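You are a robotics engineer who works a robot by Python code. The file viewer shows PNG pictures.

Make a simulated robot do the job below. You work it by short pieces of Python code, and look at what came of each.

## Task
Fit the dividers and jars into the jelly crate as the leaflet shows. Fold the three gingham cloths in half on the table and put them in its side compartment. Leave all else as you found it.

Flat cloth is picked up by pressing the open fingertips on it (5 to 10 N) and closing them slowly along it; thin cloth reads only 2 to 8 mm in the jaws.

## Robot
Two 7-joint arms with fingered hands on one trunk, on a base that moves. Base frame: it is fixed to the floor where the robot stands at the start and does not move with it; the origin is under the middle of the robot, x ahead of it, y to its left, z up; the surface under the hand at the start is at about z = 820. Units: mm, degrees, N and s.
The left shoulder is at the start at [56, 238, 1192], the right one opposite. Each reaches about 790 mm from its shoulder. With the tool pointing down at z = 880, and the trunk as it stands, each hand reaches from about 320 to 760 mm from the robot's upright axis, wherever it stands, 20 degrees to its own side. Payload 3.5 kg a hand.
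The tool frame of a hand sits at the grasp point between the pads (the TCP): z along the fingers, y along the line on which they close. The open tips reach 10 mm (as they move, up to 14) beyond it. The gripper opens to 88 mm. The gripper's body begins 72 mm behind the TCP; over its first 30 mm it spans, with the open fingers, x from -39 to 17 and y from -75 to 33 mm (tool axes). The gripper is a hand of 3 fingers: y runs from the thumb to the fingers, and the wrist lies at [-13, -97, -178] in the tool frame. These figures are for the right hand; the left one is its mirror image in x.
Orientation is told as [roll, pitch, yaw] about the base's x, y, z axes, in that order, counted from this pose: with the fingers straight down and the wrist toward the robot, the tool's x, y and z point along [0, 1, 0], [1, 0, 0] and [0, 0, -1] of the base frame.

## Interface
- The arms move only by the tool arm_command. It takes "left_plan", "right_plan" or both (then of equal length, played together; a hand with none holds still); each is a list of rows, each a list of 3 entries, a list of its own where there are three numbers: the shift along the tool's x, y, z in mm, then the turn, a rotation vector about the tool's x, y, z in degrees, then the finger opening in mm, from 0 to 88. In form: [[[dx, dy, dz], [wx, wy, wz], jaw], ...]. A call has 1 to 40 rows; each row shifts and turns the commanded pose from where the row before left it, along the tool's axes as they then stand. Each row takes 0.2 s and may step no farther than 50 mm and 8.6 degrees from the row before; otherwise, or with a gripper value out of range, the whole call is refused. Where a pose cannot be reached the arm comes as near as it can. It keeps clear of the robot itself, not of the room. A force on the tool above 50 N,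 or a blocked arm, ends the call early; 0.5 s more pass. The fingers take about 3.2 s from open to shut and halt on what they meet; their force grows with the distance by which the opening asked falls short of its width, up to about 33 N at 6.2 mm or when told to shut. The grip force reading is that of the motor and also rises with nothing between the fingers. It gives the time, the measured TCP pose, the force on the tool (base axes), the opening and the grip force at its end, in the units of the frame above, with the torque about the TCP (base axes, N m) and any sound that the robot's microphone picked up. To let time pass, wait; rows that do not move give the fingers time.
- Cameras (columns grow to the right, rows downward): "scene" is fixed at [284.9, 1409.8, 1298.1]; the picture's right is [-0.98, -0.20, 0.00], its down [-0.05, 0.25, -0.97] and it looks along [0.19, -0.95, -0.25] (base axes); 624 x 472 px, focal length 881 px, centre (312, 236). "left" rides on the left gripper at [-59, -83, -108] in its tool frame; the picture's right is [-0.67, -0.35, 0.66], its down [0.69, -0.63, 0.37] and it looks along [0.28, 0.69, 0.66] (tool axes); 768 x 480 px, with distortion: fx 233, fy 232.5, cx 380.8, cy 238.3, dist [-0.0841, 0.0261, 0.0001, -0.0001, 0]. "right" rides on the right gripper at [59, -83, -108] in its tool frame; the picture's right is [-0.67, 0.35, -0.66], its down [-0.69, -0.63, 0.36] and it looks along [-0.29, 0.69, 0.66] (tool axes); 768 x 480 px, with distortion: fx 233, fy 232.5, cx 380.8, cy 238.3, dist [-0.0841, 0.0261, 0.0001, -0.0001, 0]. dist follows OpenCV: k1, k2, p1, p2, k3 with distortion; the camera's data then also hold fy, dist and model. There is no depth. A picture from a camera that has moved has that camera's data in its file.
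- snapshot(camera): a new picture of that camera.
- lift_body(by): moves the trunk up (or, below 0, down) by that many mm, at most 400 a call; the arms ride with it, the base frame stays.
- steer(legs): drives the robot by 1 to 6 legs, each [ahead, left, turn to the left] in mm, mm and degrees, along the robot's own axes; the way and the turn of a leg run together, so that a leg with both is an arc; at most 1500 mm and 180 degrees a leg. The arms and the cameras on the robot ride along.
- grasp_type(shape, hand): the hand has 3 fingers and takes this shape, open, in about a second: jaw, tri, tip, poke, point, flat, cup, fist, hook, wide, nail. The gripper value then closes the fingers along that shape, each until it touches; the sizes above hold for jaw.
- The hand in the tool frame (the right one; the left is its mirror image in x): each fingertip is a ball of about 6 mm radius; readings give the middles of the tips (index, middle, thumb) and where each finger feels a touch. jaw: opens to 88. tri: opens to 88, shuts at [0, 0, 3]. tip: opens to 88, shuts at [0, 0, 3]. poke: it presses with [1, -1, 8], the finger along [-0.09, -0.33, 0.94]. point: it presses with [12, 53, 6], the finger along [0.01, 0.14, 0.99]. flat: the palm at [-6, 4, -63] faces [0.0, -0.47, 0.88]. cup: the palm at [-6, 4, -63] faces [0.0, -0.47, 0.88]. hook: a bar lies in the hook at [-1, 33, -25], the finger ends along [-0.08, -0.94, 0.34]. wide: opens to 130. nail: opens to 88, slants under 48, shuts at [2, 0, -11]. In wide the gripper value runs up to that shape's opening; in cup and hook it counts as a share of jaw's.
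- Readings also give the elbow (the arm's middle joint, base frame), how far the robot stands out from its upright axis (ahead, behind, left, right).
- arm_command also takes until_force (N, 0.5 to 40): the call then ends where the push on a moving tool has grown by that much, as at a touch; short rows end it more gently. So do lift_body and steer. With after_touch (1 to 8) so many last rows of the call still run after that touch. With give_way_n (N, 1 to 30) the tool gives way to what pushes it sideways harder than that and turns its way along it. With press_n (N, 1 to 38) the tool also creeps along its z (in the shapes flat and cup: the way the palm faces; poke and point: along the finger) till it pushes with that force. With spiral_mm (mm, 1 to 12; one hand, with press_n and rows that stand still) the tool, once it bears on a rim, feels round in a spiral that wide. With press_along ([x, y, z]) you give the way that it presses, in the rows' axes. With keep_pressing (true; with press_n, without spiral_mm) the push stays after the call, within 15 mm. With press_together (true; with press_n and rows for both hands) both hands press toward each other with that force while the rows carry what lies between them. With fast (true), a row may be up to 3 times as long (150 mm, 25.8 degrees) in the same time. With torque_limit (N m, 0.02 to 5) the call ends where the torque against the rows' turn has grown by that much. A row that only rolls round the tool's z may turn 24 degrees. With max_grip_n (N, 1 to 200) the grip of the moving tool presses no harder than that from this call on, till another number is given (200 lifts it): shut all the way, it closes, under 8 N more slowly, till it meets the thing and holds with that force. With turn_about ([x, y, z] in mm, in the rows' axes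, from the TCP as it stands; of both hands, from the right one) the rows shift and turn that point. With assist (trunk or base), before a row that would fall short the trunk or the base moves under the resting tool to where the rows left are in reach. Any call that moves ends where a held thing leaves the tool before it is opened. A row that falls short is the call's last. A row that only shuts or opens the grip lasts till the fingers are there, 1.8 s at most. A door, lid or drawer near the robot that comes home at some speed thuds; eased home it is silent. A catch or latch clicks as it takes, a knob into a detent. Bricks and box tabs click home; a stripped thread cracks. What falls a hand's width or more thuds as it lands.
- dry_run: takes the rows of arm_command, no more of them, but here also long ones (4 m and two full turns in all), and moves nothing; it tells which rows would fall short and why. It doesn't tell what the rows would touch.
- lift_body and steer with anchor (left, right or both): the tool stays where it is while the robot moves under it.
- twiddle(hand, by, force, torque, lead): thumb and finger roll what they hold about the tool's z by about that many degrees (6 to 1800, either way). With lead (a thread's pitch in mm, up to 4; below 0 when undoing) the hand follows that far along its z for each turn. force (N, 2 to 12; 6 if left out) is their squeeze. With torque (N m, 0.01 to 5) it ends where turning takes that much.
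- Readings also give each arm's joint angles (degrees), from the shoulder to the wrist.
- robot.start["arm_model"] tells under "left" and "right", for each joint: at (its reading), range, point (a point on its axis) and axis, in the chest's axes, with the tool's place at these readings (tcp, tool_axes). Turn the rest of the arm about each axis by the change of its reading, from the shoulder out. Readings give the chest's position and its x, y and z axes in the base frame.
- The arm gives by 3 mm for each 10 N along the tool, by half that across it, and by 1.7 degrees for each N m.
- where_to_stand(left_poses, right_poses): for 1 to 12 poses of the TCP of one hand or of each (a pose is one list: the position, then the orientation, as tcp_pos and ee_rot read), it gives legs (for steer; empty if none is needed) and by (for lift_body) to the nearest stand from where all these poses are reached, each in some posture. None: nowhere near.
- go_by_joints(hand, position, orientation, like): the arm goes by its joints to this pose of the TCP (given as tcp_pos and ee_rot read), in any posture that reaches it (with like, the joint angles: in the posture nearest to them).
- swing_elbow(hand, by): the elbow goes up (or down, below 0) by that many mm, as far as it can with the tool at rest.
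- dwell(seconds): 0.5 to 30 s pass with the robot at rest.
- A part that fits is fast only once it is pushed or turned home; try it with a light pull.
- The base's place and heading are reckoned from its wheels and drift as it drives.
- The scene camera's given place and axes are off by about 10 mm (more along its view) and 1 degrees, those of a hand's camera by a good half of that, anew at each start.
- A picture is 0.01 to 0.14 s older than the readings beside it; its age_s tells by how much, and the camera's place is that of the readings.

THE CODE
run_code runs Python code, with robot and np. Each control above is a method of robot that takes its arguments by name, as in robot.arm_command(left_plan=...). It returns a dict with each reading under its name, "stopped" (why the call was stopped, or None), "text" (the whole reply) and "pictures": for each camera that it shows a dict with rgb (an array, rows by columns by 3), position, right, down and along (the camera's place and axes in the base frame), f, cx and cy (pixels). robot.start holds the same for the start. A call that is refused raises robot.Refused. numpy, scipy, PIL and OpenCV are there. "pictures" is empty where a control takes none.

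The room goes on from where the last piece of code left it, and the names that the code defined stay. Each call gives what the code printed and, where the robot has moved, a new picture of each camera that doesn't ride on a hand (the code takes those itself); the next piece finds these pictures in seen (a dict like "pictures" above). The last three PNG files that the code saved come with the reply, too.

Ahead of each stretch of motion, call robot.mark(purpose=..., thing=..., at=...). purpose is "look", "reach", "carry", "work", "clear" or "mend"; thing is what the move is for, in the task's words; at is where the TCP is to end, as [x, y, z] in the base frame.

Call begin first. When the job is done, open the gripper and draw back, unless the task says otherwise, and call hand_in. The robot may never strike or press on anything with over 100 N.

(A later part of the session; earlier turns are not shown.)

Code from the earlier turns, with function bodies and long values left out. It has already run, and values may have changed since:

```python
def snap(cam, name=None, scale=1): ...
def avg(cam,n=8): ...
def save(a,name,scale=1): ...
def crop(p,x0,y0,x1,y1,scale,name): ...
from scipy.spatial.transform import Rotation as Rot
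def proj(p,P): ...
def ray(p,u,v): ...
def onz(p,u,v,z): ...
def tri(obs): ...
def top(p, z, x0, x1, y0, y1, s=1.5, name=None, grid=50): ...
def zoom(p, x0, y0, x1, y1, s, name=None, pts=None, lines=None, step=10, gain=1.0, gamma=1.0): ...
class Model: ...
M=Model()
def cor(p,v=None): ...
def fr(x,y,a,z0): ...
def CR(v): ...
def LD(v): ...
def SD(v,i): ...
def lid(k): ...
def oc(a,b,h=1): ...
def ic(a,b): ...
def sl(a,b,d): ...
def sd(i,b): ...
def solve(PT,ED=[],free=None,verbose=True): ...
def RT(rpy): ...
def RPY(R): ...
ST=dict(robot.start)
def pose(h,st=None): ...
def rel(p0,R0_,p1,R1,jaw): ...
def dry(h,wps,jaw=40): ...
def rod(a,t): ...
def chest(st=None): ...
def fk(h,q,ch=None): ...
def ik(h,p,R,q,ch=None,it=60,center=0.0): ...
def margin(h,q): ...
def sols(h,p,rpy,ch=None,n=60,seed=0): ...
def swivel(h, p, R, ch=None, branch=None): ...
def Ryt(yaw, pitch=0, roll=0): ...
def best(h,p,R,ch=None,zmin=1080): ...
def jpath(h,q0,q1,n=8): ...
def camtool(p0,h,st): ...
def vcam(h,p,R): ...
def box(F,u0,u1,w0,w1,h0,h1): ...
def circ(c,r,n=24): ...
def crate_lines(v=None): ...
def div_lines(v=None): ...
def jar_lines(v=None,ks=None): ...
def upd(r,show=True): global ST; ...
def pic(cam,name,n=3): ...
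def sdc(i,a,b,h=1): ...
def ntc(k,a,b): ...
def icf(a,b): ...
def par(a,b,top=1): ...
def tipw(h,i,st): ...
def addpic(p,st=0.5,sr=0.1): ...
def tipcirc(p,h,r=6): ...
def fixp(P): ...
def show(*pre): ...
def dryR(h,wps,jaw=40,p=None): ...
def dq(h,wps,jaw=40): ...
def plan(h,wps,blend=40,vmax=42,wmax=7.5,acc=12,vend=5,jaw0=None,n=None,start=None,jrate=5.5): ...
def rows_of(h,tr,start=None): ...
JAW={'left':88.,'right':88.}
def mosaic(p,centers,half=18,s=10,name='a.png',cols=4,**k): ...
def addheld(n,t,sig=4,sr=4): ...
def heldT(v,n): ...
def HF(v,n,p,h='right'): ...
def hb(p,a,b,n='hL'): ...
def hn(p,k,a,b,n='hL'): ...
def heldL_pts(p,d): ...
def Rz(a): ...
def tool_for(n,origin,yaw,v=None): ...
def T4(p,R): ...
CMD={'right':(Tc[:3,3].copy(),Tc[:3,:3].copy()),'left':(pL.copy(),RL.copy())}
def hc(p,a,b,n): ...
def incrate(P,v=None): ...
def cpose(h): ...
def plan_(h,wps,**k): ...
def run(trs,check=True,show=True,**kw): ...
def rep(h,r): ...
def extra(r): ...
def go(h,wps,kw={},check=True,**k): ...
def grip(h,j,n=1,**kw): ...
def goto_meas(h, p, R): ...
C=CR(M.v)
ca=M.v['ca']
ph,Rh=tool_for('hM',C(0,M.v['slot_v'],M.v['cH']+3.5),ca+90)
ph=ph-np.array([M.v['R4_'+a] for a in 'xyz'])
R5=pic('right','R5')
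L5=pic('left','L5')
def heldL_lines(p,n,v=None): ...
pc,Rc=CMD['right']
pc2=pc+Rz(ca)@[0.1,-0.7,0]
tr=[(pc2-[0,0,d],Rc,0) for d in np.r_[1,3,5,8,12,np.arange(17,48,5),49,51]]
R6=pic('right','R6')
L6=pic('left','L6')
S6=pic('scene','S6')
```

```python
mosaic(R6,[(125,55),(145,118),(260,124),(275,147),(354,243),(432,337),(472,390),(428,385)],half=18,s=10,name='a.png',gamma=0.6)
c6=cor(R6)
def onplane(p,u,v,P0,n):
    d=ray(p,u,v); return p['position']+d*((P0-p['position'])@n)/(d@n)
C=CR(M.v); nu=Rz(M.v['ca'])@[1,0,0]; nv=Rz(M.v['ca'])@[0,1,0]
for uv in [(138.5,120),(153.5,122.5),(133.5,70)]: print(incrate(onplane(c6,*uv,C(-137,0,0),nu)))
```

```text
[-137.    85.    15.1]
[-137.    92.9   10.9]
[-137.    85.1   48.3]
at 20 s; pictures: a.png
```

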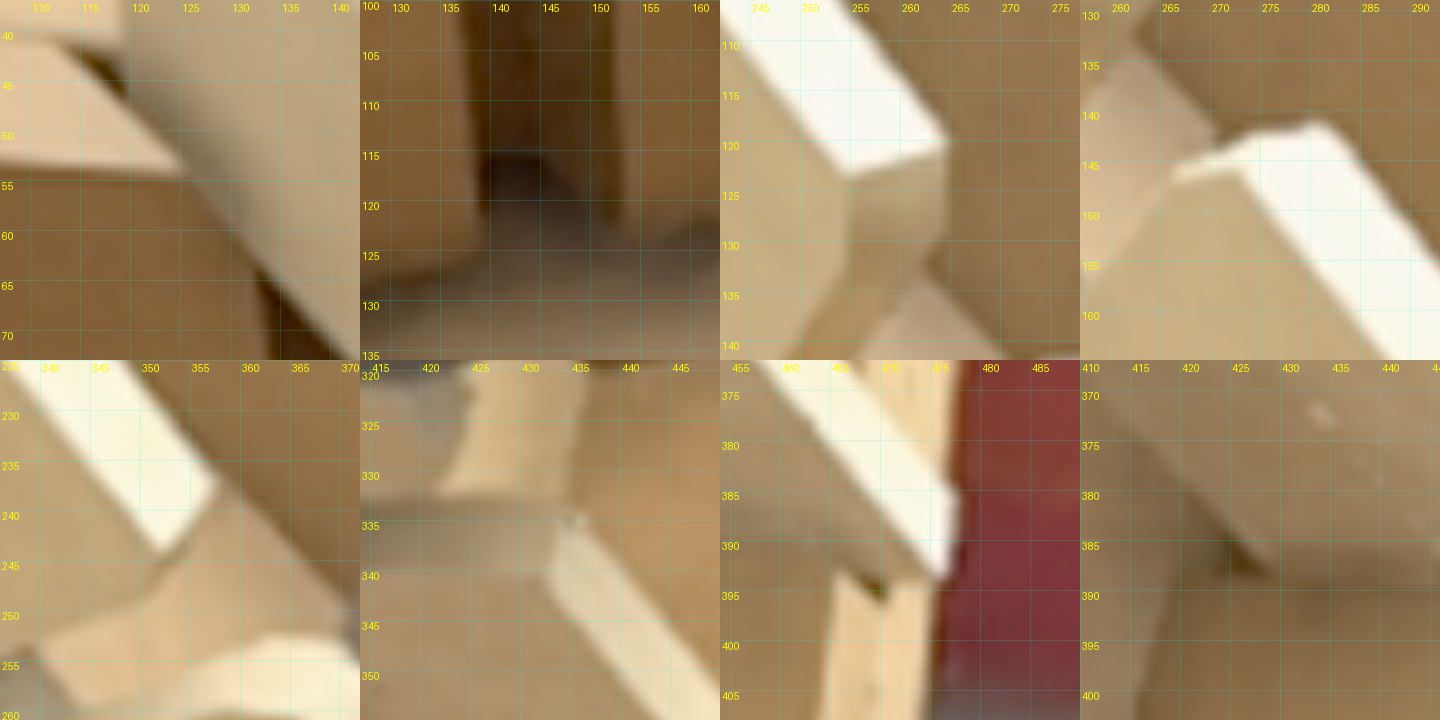

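```python
addpic(R6); addpic(L6); addheld('hN',(23,3,30),sr=8); n='hN'
PN=[(R6,hn(R6,1,1,1,n),264.8,120.3),(R6,hn(R6,1,-1,1,n),254.7,123.8),(R6,hn(R6,1,1,-1,n),281.5,141),(R6,hn(R6,1,-1,-1,n),272.7,145.8),(R6,hn(R6,0,1,1,n),357.8,237.2),(R6,hn(R6,0,-1,1,n),352,244.3),
(R6,hn(R6,-1,-1,-1,n),432.6,341.3),(R6,hc(R6,1,-1,n),477.7,385),(R6,hc(R6,-1,-1,n),476.3,394.3),
(L6,hn(L6,1,-1,1,n),522.2,129.8),(L6,hn(L6,1,1,1,n),523.7,134),(L6,hn(L6,0,-1,1,n),466.3,159.7),(L6,hn(L6,0,1,1,n),467.3,163.5),(L6,hc(L6,-1,1,n),594.5,91),
(S6,hn(S6,1,1,1,n),473.7,271.8),(S6,hn(S6,0,1,1,n),426.7,271.8),(S6,hn(S6,-1,1,-1,n),372.6,270.7),
(R6,sl(-1,-1,1),113,41.5,1.2),(R6,sl(-1,-1,0),125.5,54.5,1.2),(R6,sl(1,-1,1),470.5,396.5,1.0),(L6,sl(-1,1,0),598.5,124.8),(L6,sl(-1,1,1),605.8,121.3)]
free=[k for k in M.v if k.startswith(('hN','R6','L6'))]
s=solve(PN,free=free); print(s.fun[:2*len(PN)].reshape(-1,2).T*.6)
for b in (1,-1): print(incrate(HF(M.v,n,R6)(0,b*M.v['LL']/2,0)),incrate(HF(M.v,n,R6)(0,b*M.v['LL']/2,38)))
```

```text
R6_x=-0.1(0.3) R6_rx=0.0(0.1) R6_y=0.3(0.3) R6_ry=0.1(0.1) R6_z=-0.3(0.3) R6_rz=0.0(0.1) L6_x=0.1(0.4) L6_rx=0.0(0.1) L6_y=-0.0(0.4) L6_ry=-0.0(0.1) L6_z=-0.2(0.5) L6_rz=0.0(0.1) hN_tx=25.0(0.3) hN_rx=5.8(0.2) hN_ty=4.0(1.7) hN_ry=-0.7(2.3) hN_tz=28.2(0.3) hN_rz=-3.6(0.2)
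[[ 0.2  0.1 -0.1 -0.6  0.   0.4 -0.  -0.3  0.1  0.4  0.1  0.3 -0.2 -0.4 -0.6 -0.3  2.1 -0.3  0.6 -0.5 -0.2  0.2]
 [ 0.3 -0.1  0.3 -0.6  0.2 -0.1 -0.1  0.5 -0.7  0.2 -0.5  0.2 -0.3  0.7 -0.2 -0.6 -0.1 -0.2  0.2  0.  -0.3  0.1]]
[-142.8   88.8   52.6] [-138.6   87.9   90.4]
[139.8  89.2  21.7] [143.9  88.3  59.5]
at 20 s; pictures: none, as the robot has not moved
```

```python
t,B=heldT(M.v,'hN'); pm,Rm=pose('right')
# level only about the divider's thickness axis
W=Rm@B; tilt=np.degrees(np.arcsin(W[2,1])); print(tilt)
Rl=Rot.from_rotvec(-np.radians(tilt+0.5)*W[:,0]).as_matrix()@Rm
print((Rl@B)[2])
pl_=C(0,88.7,32)-Rl@t
pc,Rc=goto_meas('right',pl_,Rl); print(pl_-pm)
robot.mark(purpose='mend',thing='long divider',at=pl_.tolist())
r=go('right',[(pc,Rc,0)],n=6,kw=dict(until_force=10))
R7=pic('right','R7'); L7=pic('left','L7')
zoom(cor(L7),330,0,680,280,4,'b.png',lines=heldL_lines(R7,'hN'),step=0,gamma=0.8)
```

```text
6.251511391219135
[ 0. -0.  1.]
[-2.   0.  -2.4]
t 21.9 stopped: None 6 rows
  right [397.2, 137.2, 886.0] [-6.3, -0.6, 83.2] F [6.9, -0.2, 4.7] M [0.04, 0.45, 0.17] gap 0.0 gf 33.2 q [ 88.  22. -92.  95.  74. -41.  30.] elb [360.0, -232.0, 1163.0]
    err [1.2 0.1 2.1] [ 0.2  0.  -0. ]
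  > right_touch: [[5.5, 3.5, 1.9], [-8.2, 3.2, 3.0], [-0.4, -2.7, 2.3]]
at 22 s; pictures: scene, b.png
```

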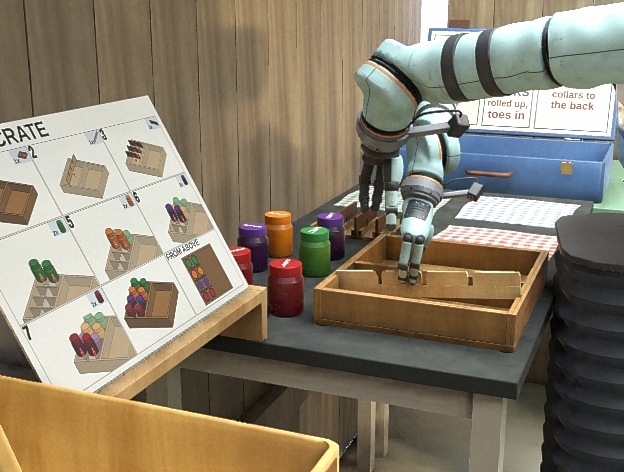

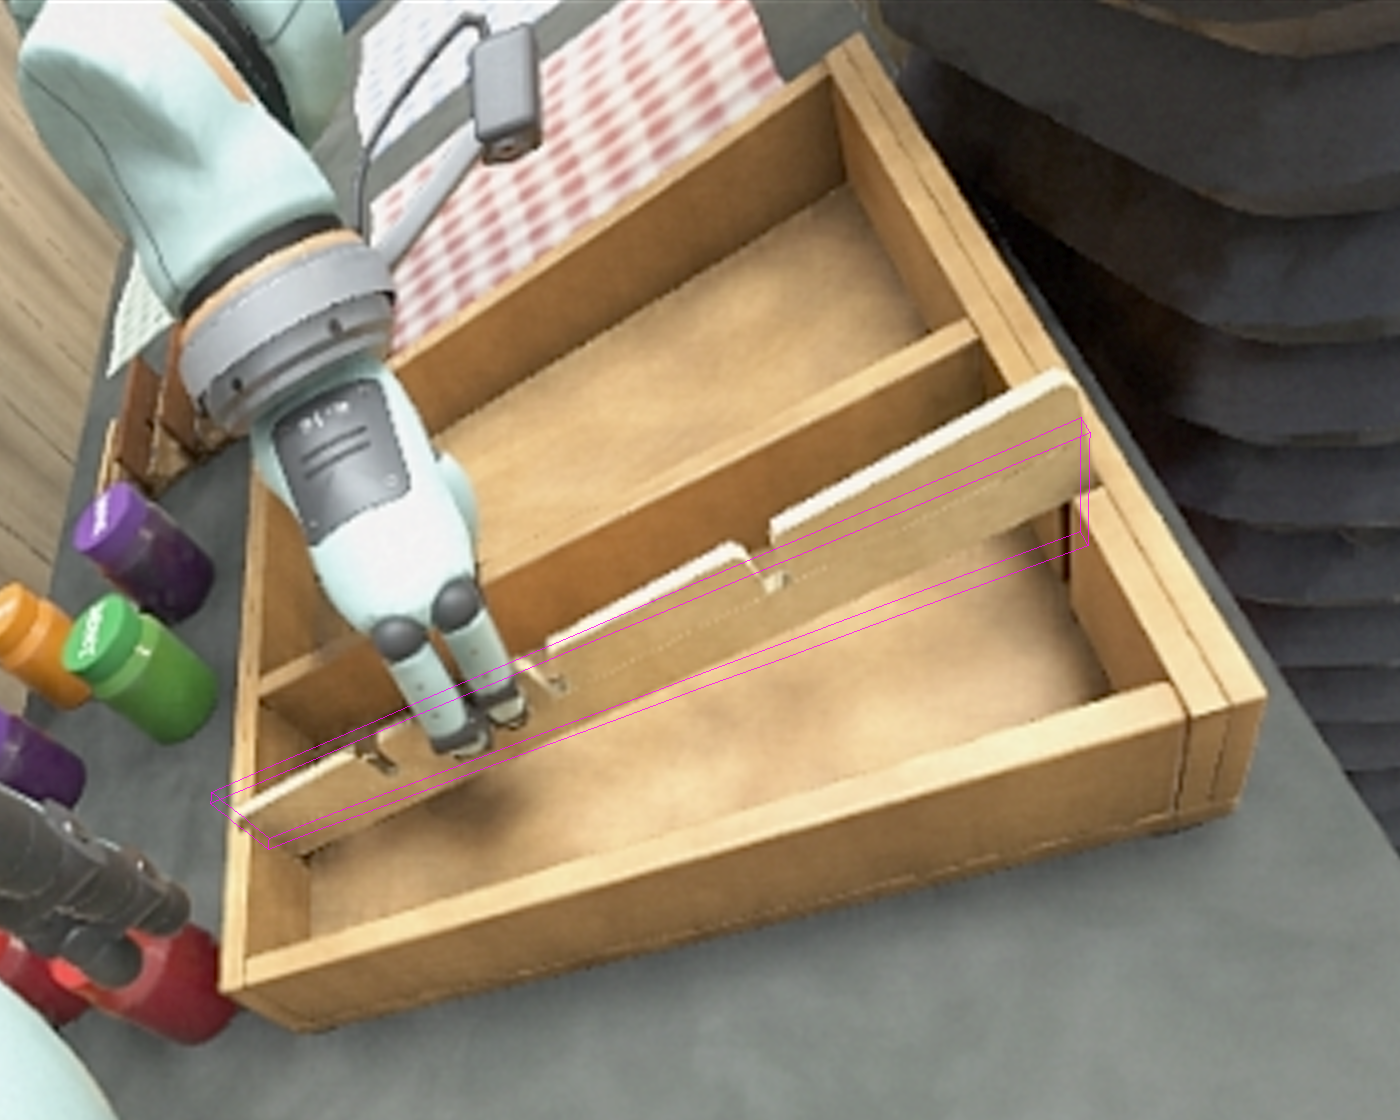

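```python
r=grip('right',18,1)
L8=pic('left','L8'); zoom(cor(L8),330,0,680,280,3,'b.png',step=0,gamma=0.8)
for u in (-90,-100,-110):
    print(u,dq('right',[(C(0,88.5,90),Ryt(ca+90)),(C(u,88.5,110),Ryt(ca+90)),(C(u,88.5,55),Ryt(ca+90))]))
```

```text
t 24.1 None
  right [397.0, 137.1, 886.3] [-6.4, -0.5, 83.3] F [1.6, 1.4, 0.4] M [-0.11, 0.27, 0.13] gap 17.8 gf 0.0 q [ 88.  22. -92.  95.  74. -41.  30.] elb [360.0, -231.0, 1163.0]
-90 every row is in reach
-100 every row is in reach
-110 every row is in reach
at 24 s; pictures: scene, b.png
```

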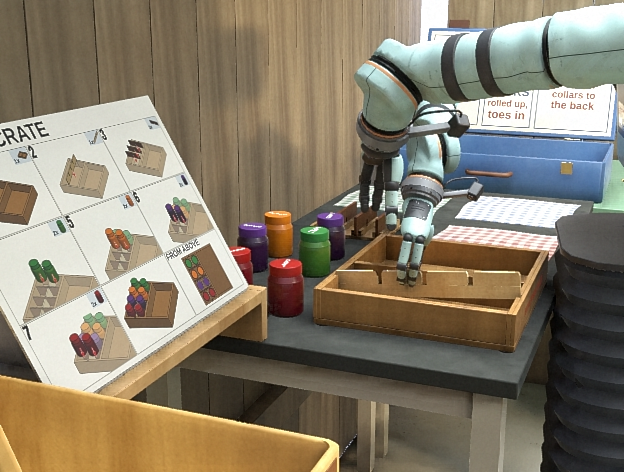

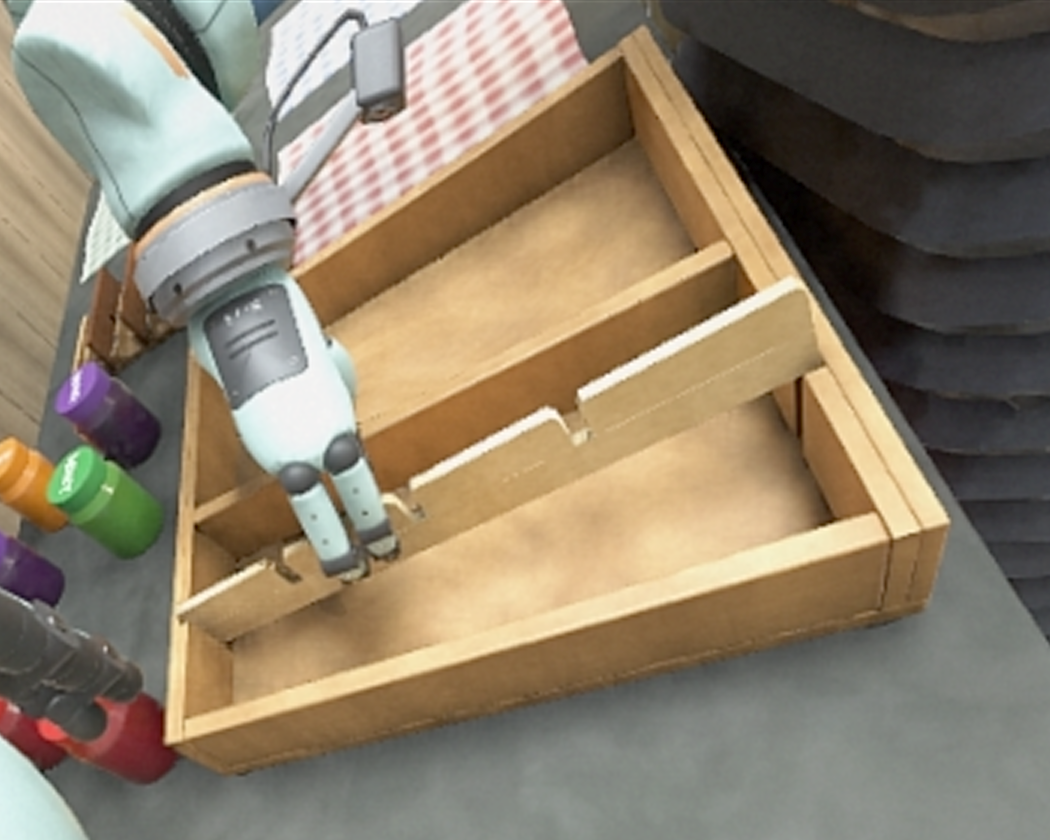

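```python
Rp=Ryt(ca+90)
robot.mark(purpose='mend',thing='long divider',at=C(-105,88.3,60).tolist())
r=go('right',[(C(15,88.5,104),None,18),(C(-105,88.3,116),Rp,0),(C(-105,88.3,105),Rp,0)],blend=[20,10],vmax=30)
print(r['right_fingertips'])
tr=[(C(-105,88.4,h),Rp,0) for h in np.r_[np.arange(101,60,-4),59,57]]
r=run({'right':tr},until_force=14)
print(incrate(pose('right')[0]))
L8=pic('left','L8'); zoom(cor(L8),330,0,680,280,4,'b.png',step=0,gamma=0.8)
```

```text
t 26.2 stopped: None 8 rows
  right [270.7, 161.5, 926.4] [0.0, -0.1, 80.2] F [2.7, -0.6, 1.7] M [-0.16, 0.29, 0.27] gap 0.0 gf 9.7 q [ 92.  16. -89. 113.  67. -57.  64.] elb [360.0, -200.0, 1175.0]
    err [-0.8 -0.6  0.2] [ 0.1 -0.   0.4]
[[4.1, 2.1, 2.5], [-9.0, 1.2, 1.7], [-0.2, 1.1, 0.1]]
t 29.2 stopped: None 13 rows
  right [270.6, 162.5, 880.4] [0.0, -0.1, 80.2] F [3.8, -0.4, 7.5] M [0.08, 0.28, 0.2] gap 0.0 gf 3.0 q [ 86.  14. -92. 109.  60. -55.  63.] elb [354.0, -199.0, 1137.0]
    err [-0.9  0.3  2.2] [ 0.1 -0.   0.4]
  > right_touch: [-, [-6.1, -0.7, 6.8], -]
[-105.9   88.5   59.2]
at 29 s; pictures: scene, b.png
```

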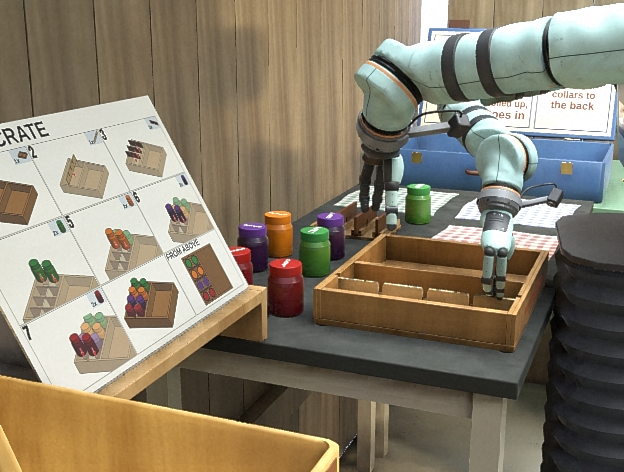

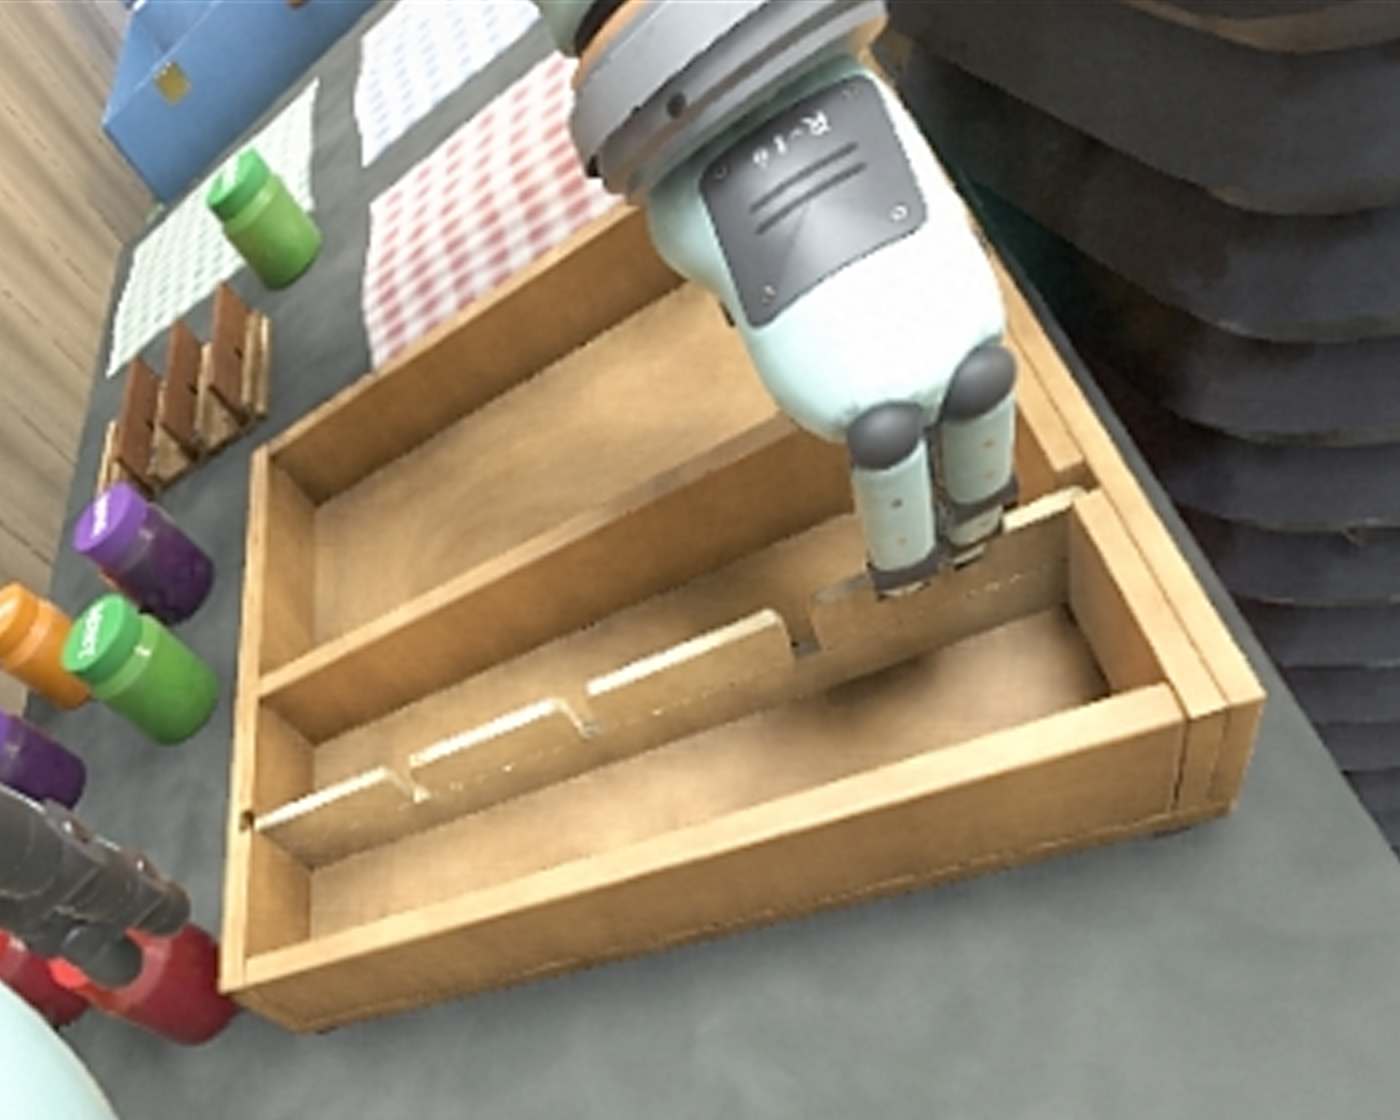

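```python
def sgrasp(i): 
    return SD(M.v,i)(0,-23,M.v['SH']-11),Ryt(M.v[f'S{i}a'])
pg,Rg=sgrasp(0); pc=CMD['right'][0]
robot.mark(purpose='reach',thing='short divider',at=pg.tolist())
r=go('right',[(pc+[10,-5,60],Rp,0),(pg+[-10,15,85],Rg,28),(pg,Rg,28)],blend=[45,55])
R9=pic('right','R9'); L9=pic('left','L9'); S9=pic('scene','S9')
M.add('Pu',0,1); M.add('Pv',88.7,1); M.add('Pa',0,0.3); M.add('Ph',0,2)
def PL(v):
    o=CR(v)(v['Pu'],v['Pv'],v['cfl']+v['Ph']); return fr(o[0],o[1],v['ca']+90+v['Pa'],o[2])
def pl_lines(v=None):
    v=v or M.v; F=PL(v); L=box(F,-3,3,-v['LL']/2,v['LL']/2,0,v['LH'])
    for k in (-1,0,1):
        for a in (-3,3): L.append([F(a,k*70-5.6,v['LH']),F(a,k*70-4,v['LH']-4),F(a,k*70-4,20),F(a,k*70+4,20),F(a,k*70+4,v['LH']-4),F(a,k*70+5.6,v['LH'])])
    return L
zoom(cor(L9),370,90,630,260,6,'b.png',lines=pl_lines(),step=0,gamma=0.8)
zoom(cor(R9),100,80,500,460,3,'a.png',lines=div_lines()+tipcirc(R9,'right'),step=0,gamma=0.8)
```

```text
t 34.2 stopped: None 19 rows
  right [488.9, -360.3, 858.3] [-0.2, 0.0, -10.1] F [2.4, 0.5, -0.1] M [-0.18, 0.3, 0.13] gap 28.6 gf 0.0 q [ 67.  82. -91. 110.  48. -51.  99.] elb [202.0, -503.0, 1199.0]
    err [ 0.5 -0.   1.5] [-0.2  0.   0.2]
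at 34 s; pictures: scene, b.png, a.png
```

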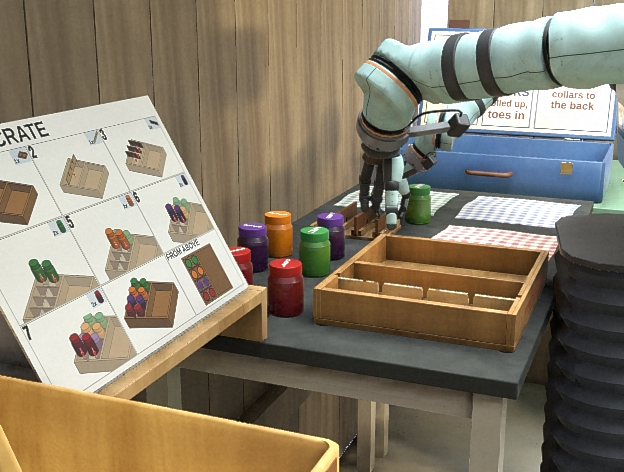

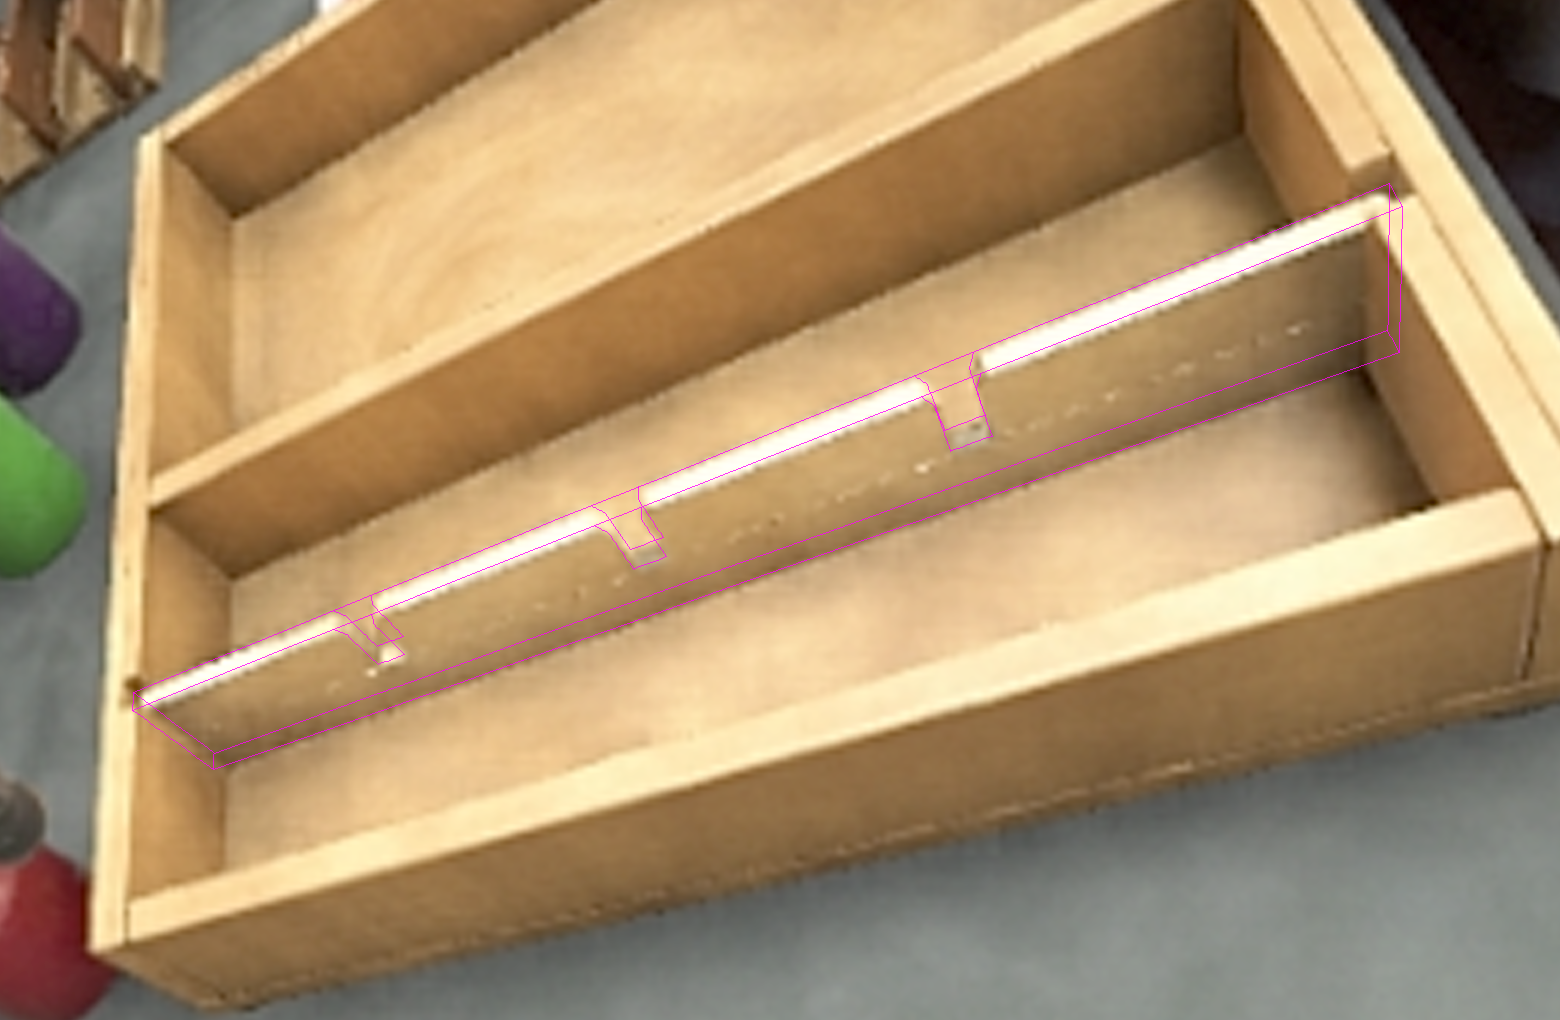

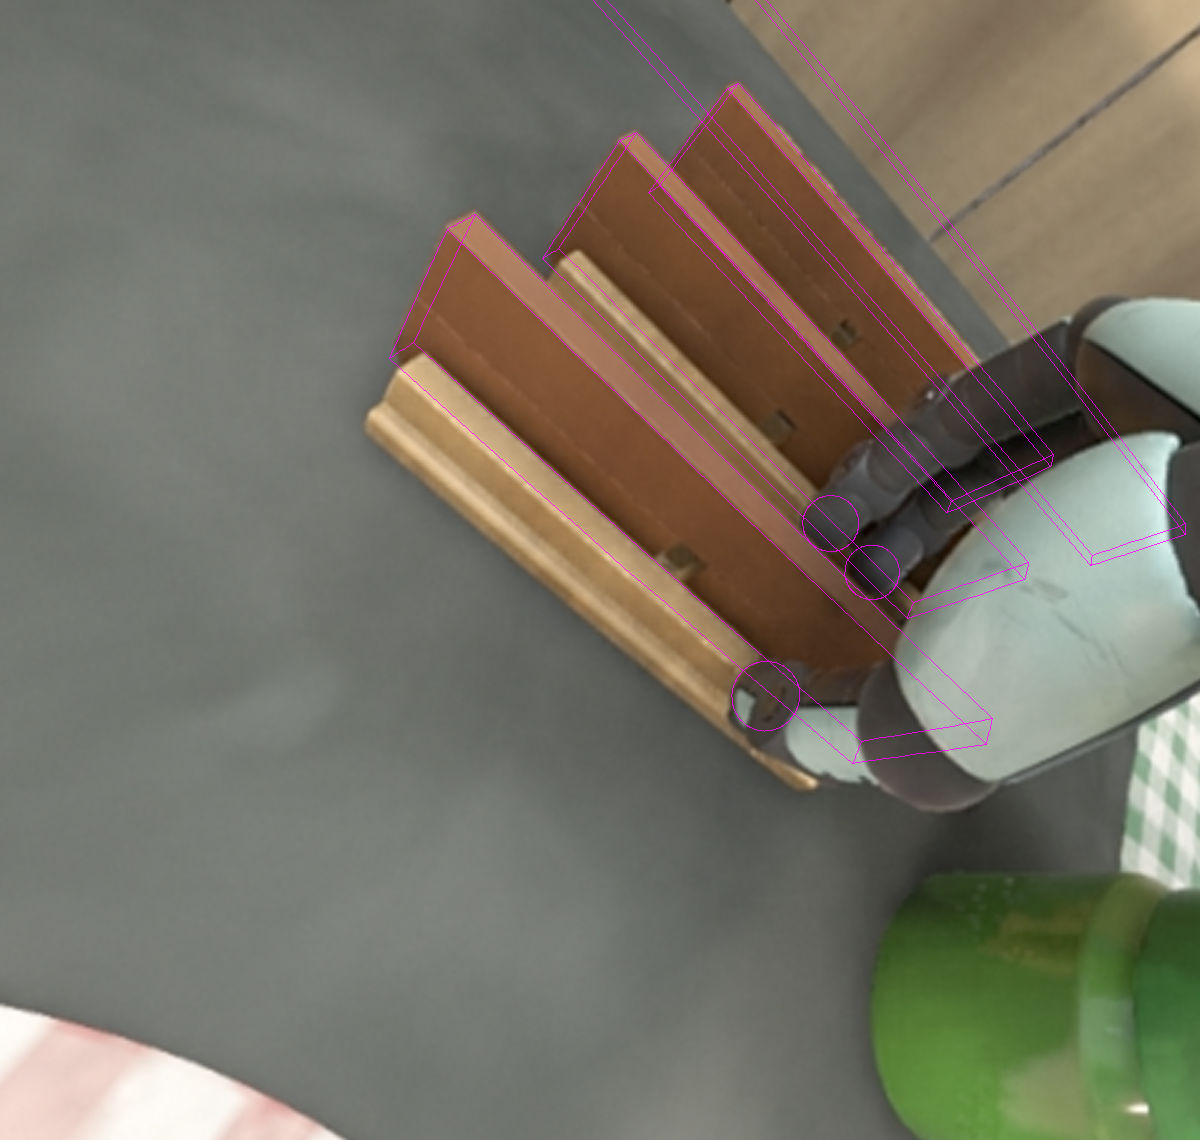

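```python
r=grip('right',0,2)
addheld('hA',(23,1.5,30.5)); M.v['hA_rz']=-2.5
ph,Rh=tool_for('hA',C(70,88.7,M.v['cH']+9),ca)
pc=CMD['right'][0]
robot.mark(purpose='carry',thing='short divider',at=(ph-[0,0,54]).tolist())
r=go('right',[(pc+[0,0,25],Rg,0),(pc+[0,0,85],Rg,0),(ph+[0,-25,30],Rh,0),(ph,Rh,0)],blend=[0,50,25],acc=10,vmax=40)
RA=pic('right','RA'); LA=pic('left','LA'); SA=pic('scene','SA')
def heldS_lines(p,n,v=None):
    v=v or M.v; F=HF(v,n,p); L=box(F,-3,3,-v['SL']/2,v['SL']/2,0,v['SH'])
    for a in (-3,3): L.append([F(a,-5.6,0),F(a,-4,4),F(a,-4,20),F(a,4,20),F(a,4,4),F(a,5.6,0)])
    return L
zoom(cor(RA),150,100,480,400,4.5,'a.png',lines=heldS_lines(RA,'hA')+pl_lines(),step=10,gamma=0.7)
zoom(cor(LA),360,110,500,260,8,'b.png',lines=heldS_lines(RA,'hA'),step=10,gamma=0.8)
```

```text
t 36.3 None
  right [489.7, -359.9, 857.7] [-0.1, -0.1, -10.1] F [4.6, 0.0, 0.5] M [-0.27, 0.18, 0.11] gap 0.0 gf 33.1 q [ 67.  82. -91. 110.  48. -51. 100.] elb [202.0, -503.0, 1199.0]
  > right_touch: [[5.1, 0.6, 4.0], [-10.3, 1.1, 2.8], [-0.1, -5.2, 2.0]]
t 40.7 stopped: None 17 rows
  right [438.6, 108.8, 916.2] [-0.1, -0.4, -7.5] F [1.6, -0.4, 1.1] M [0.13, 0.25, 0.18] gap 0.0 gf 33.2 q [  95.   11.  -90.   91.   84. -105.  147.] elb [355.0, -167.0, 1181.0]
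    err [-0.6 -0.  -0.6] [-0.1 -0.4  0.2]
  > right_touch: [[4.8, 0.5, 4.3], [-9.7, 1.1, 3.2], [0.5, -4.7, 1.5]]
at 41 s; pictures: scene, a.png, b.png
```

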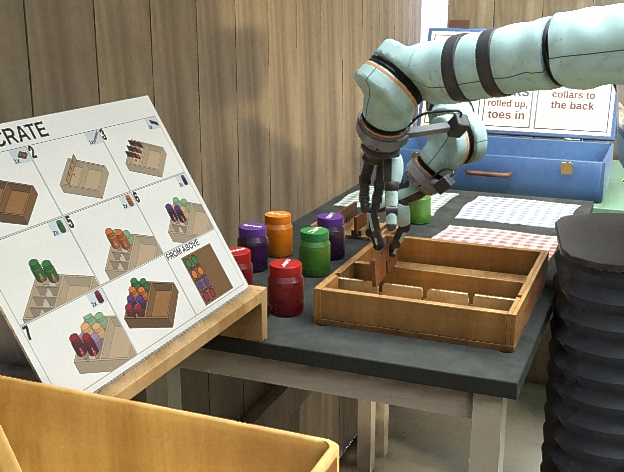

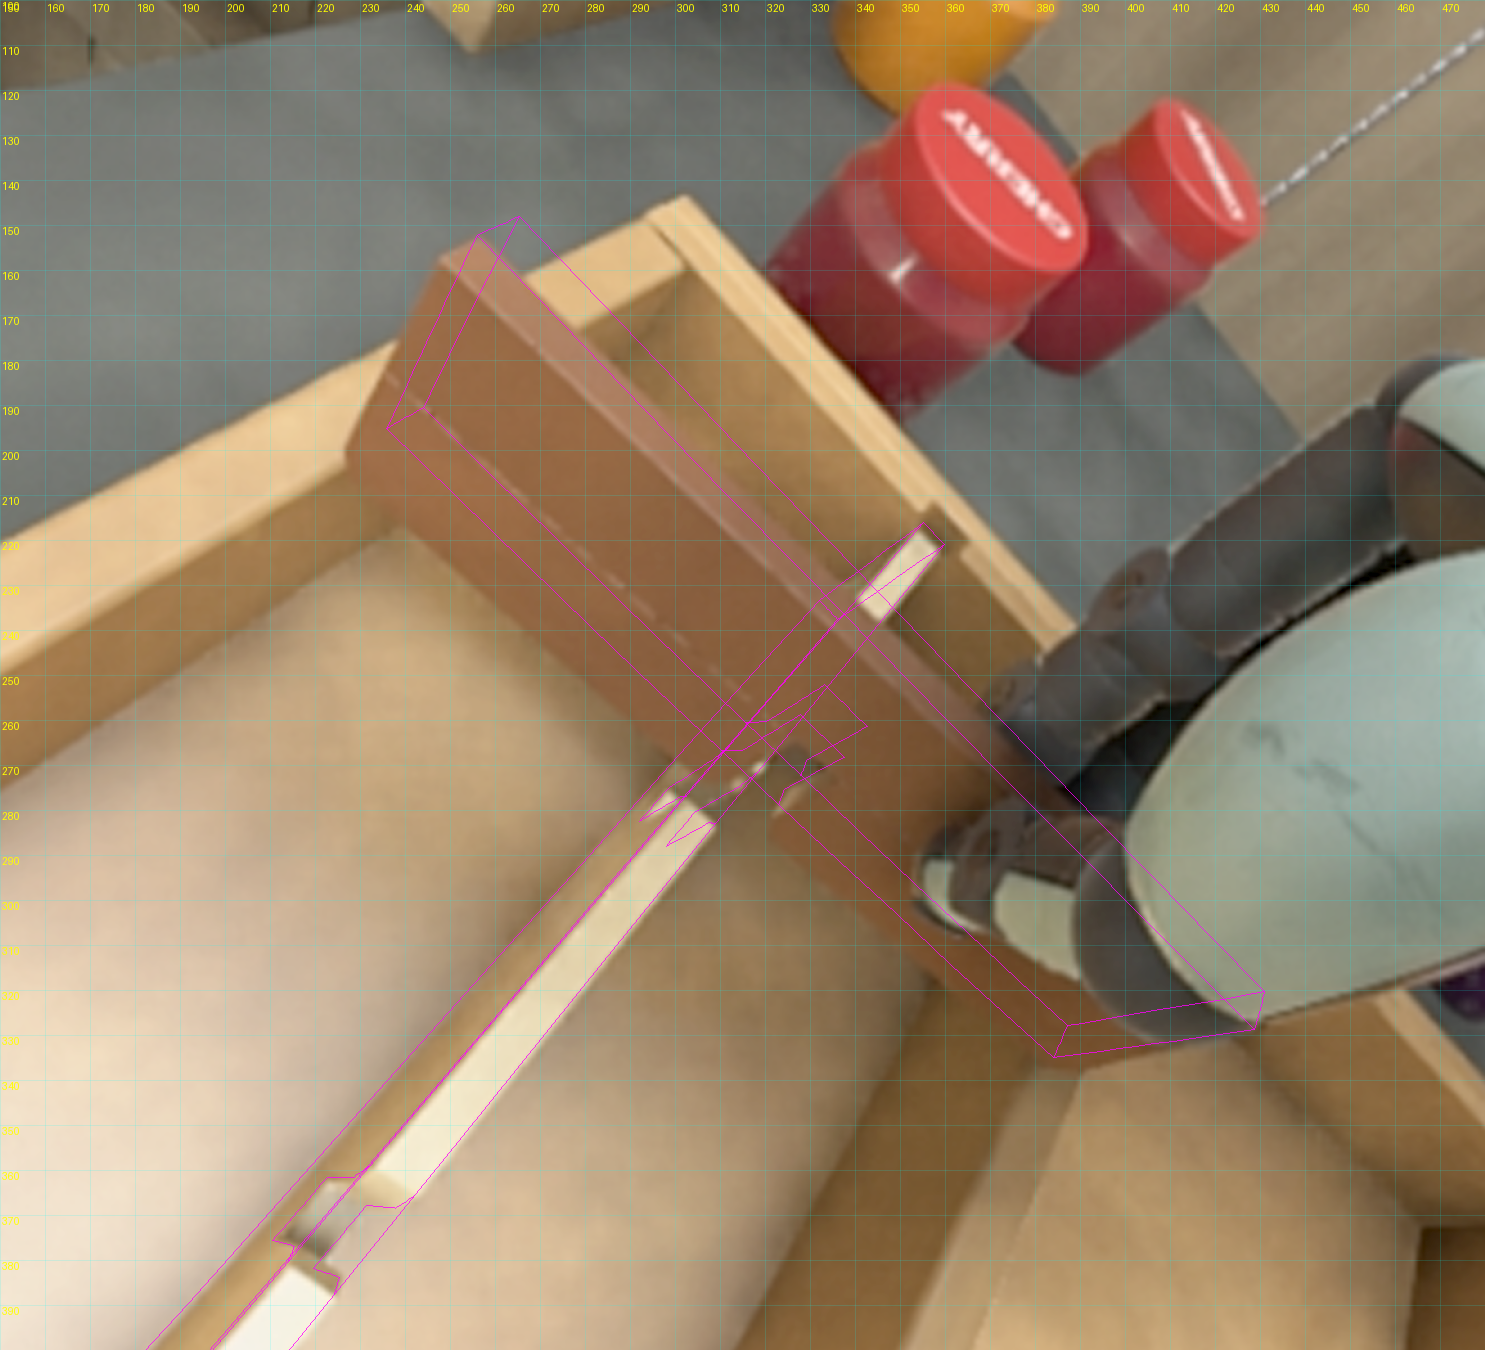

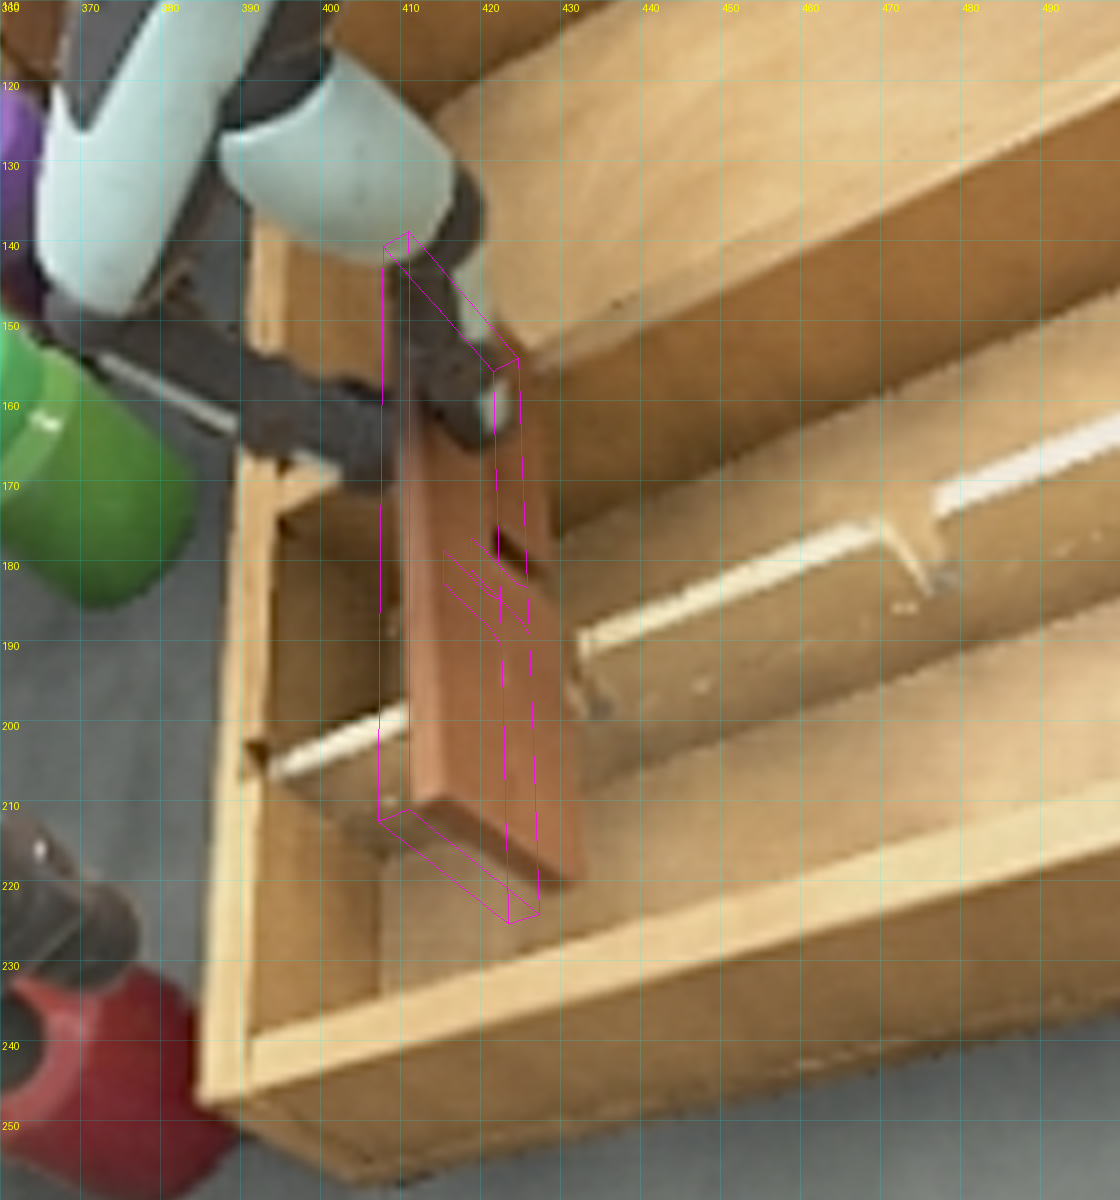

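```python
mosaic(RA,[(252,158),(228,200),(325,272),(385,335),(303,278),(235,365),(220,385),(298,150)],half=18,s=10,name='a.png',gamma=0.6)
mosaic(LA,[(420,213),(425,170),(435,192),(473,175)],half=18,s=10,name='b.png',gamma=0.7)
zoom(SA,360,235,410,305,12,'c.png',gamma=0.8,step=5)
```

```text
at 41 s; pictures: a.png, b.png, c.png
```

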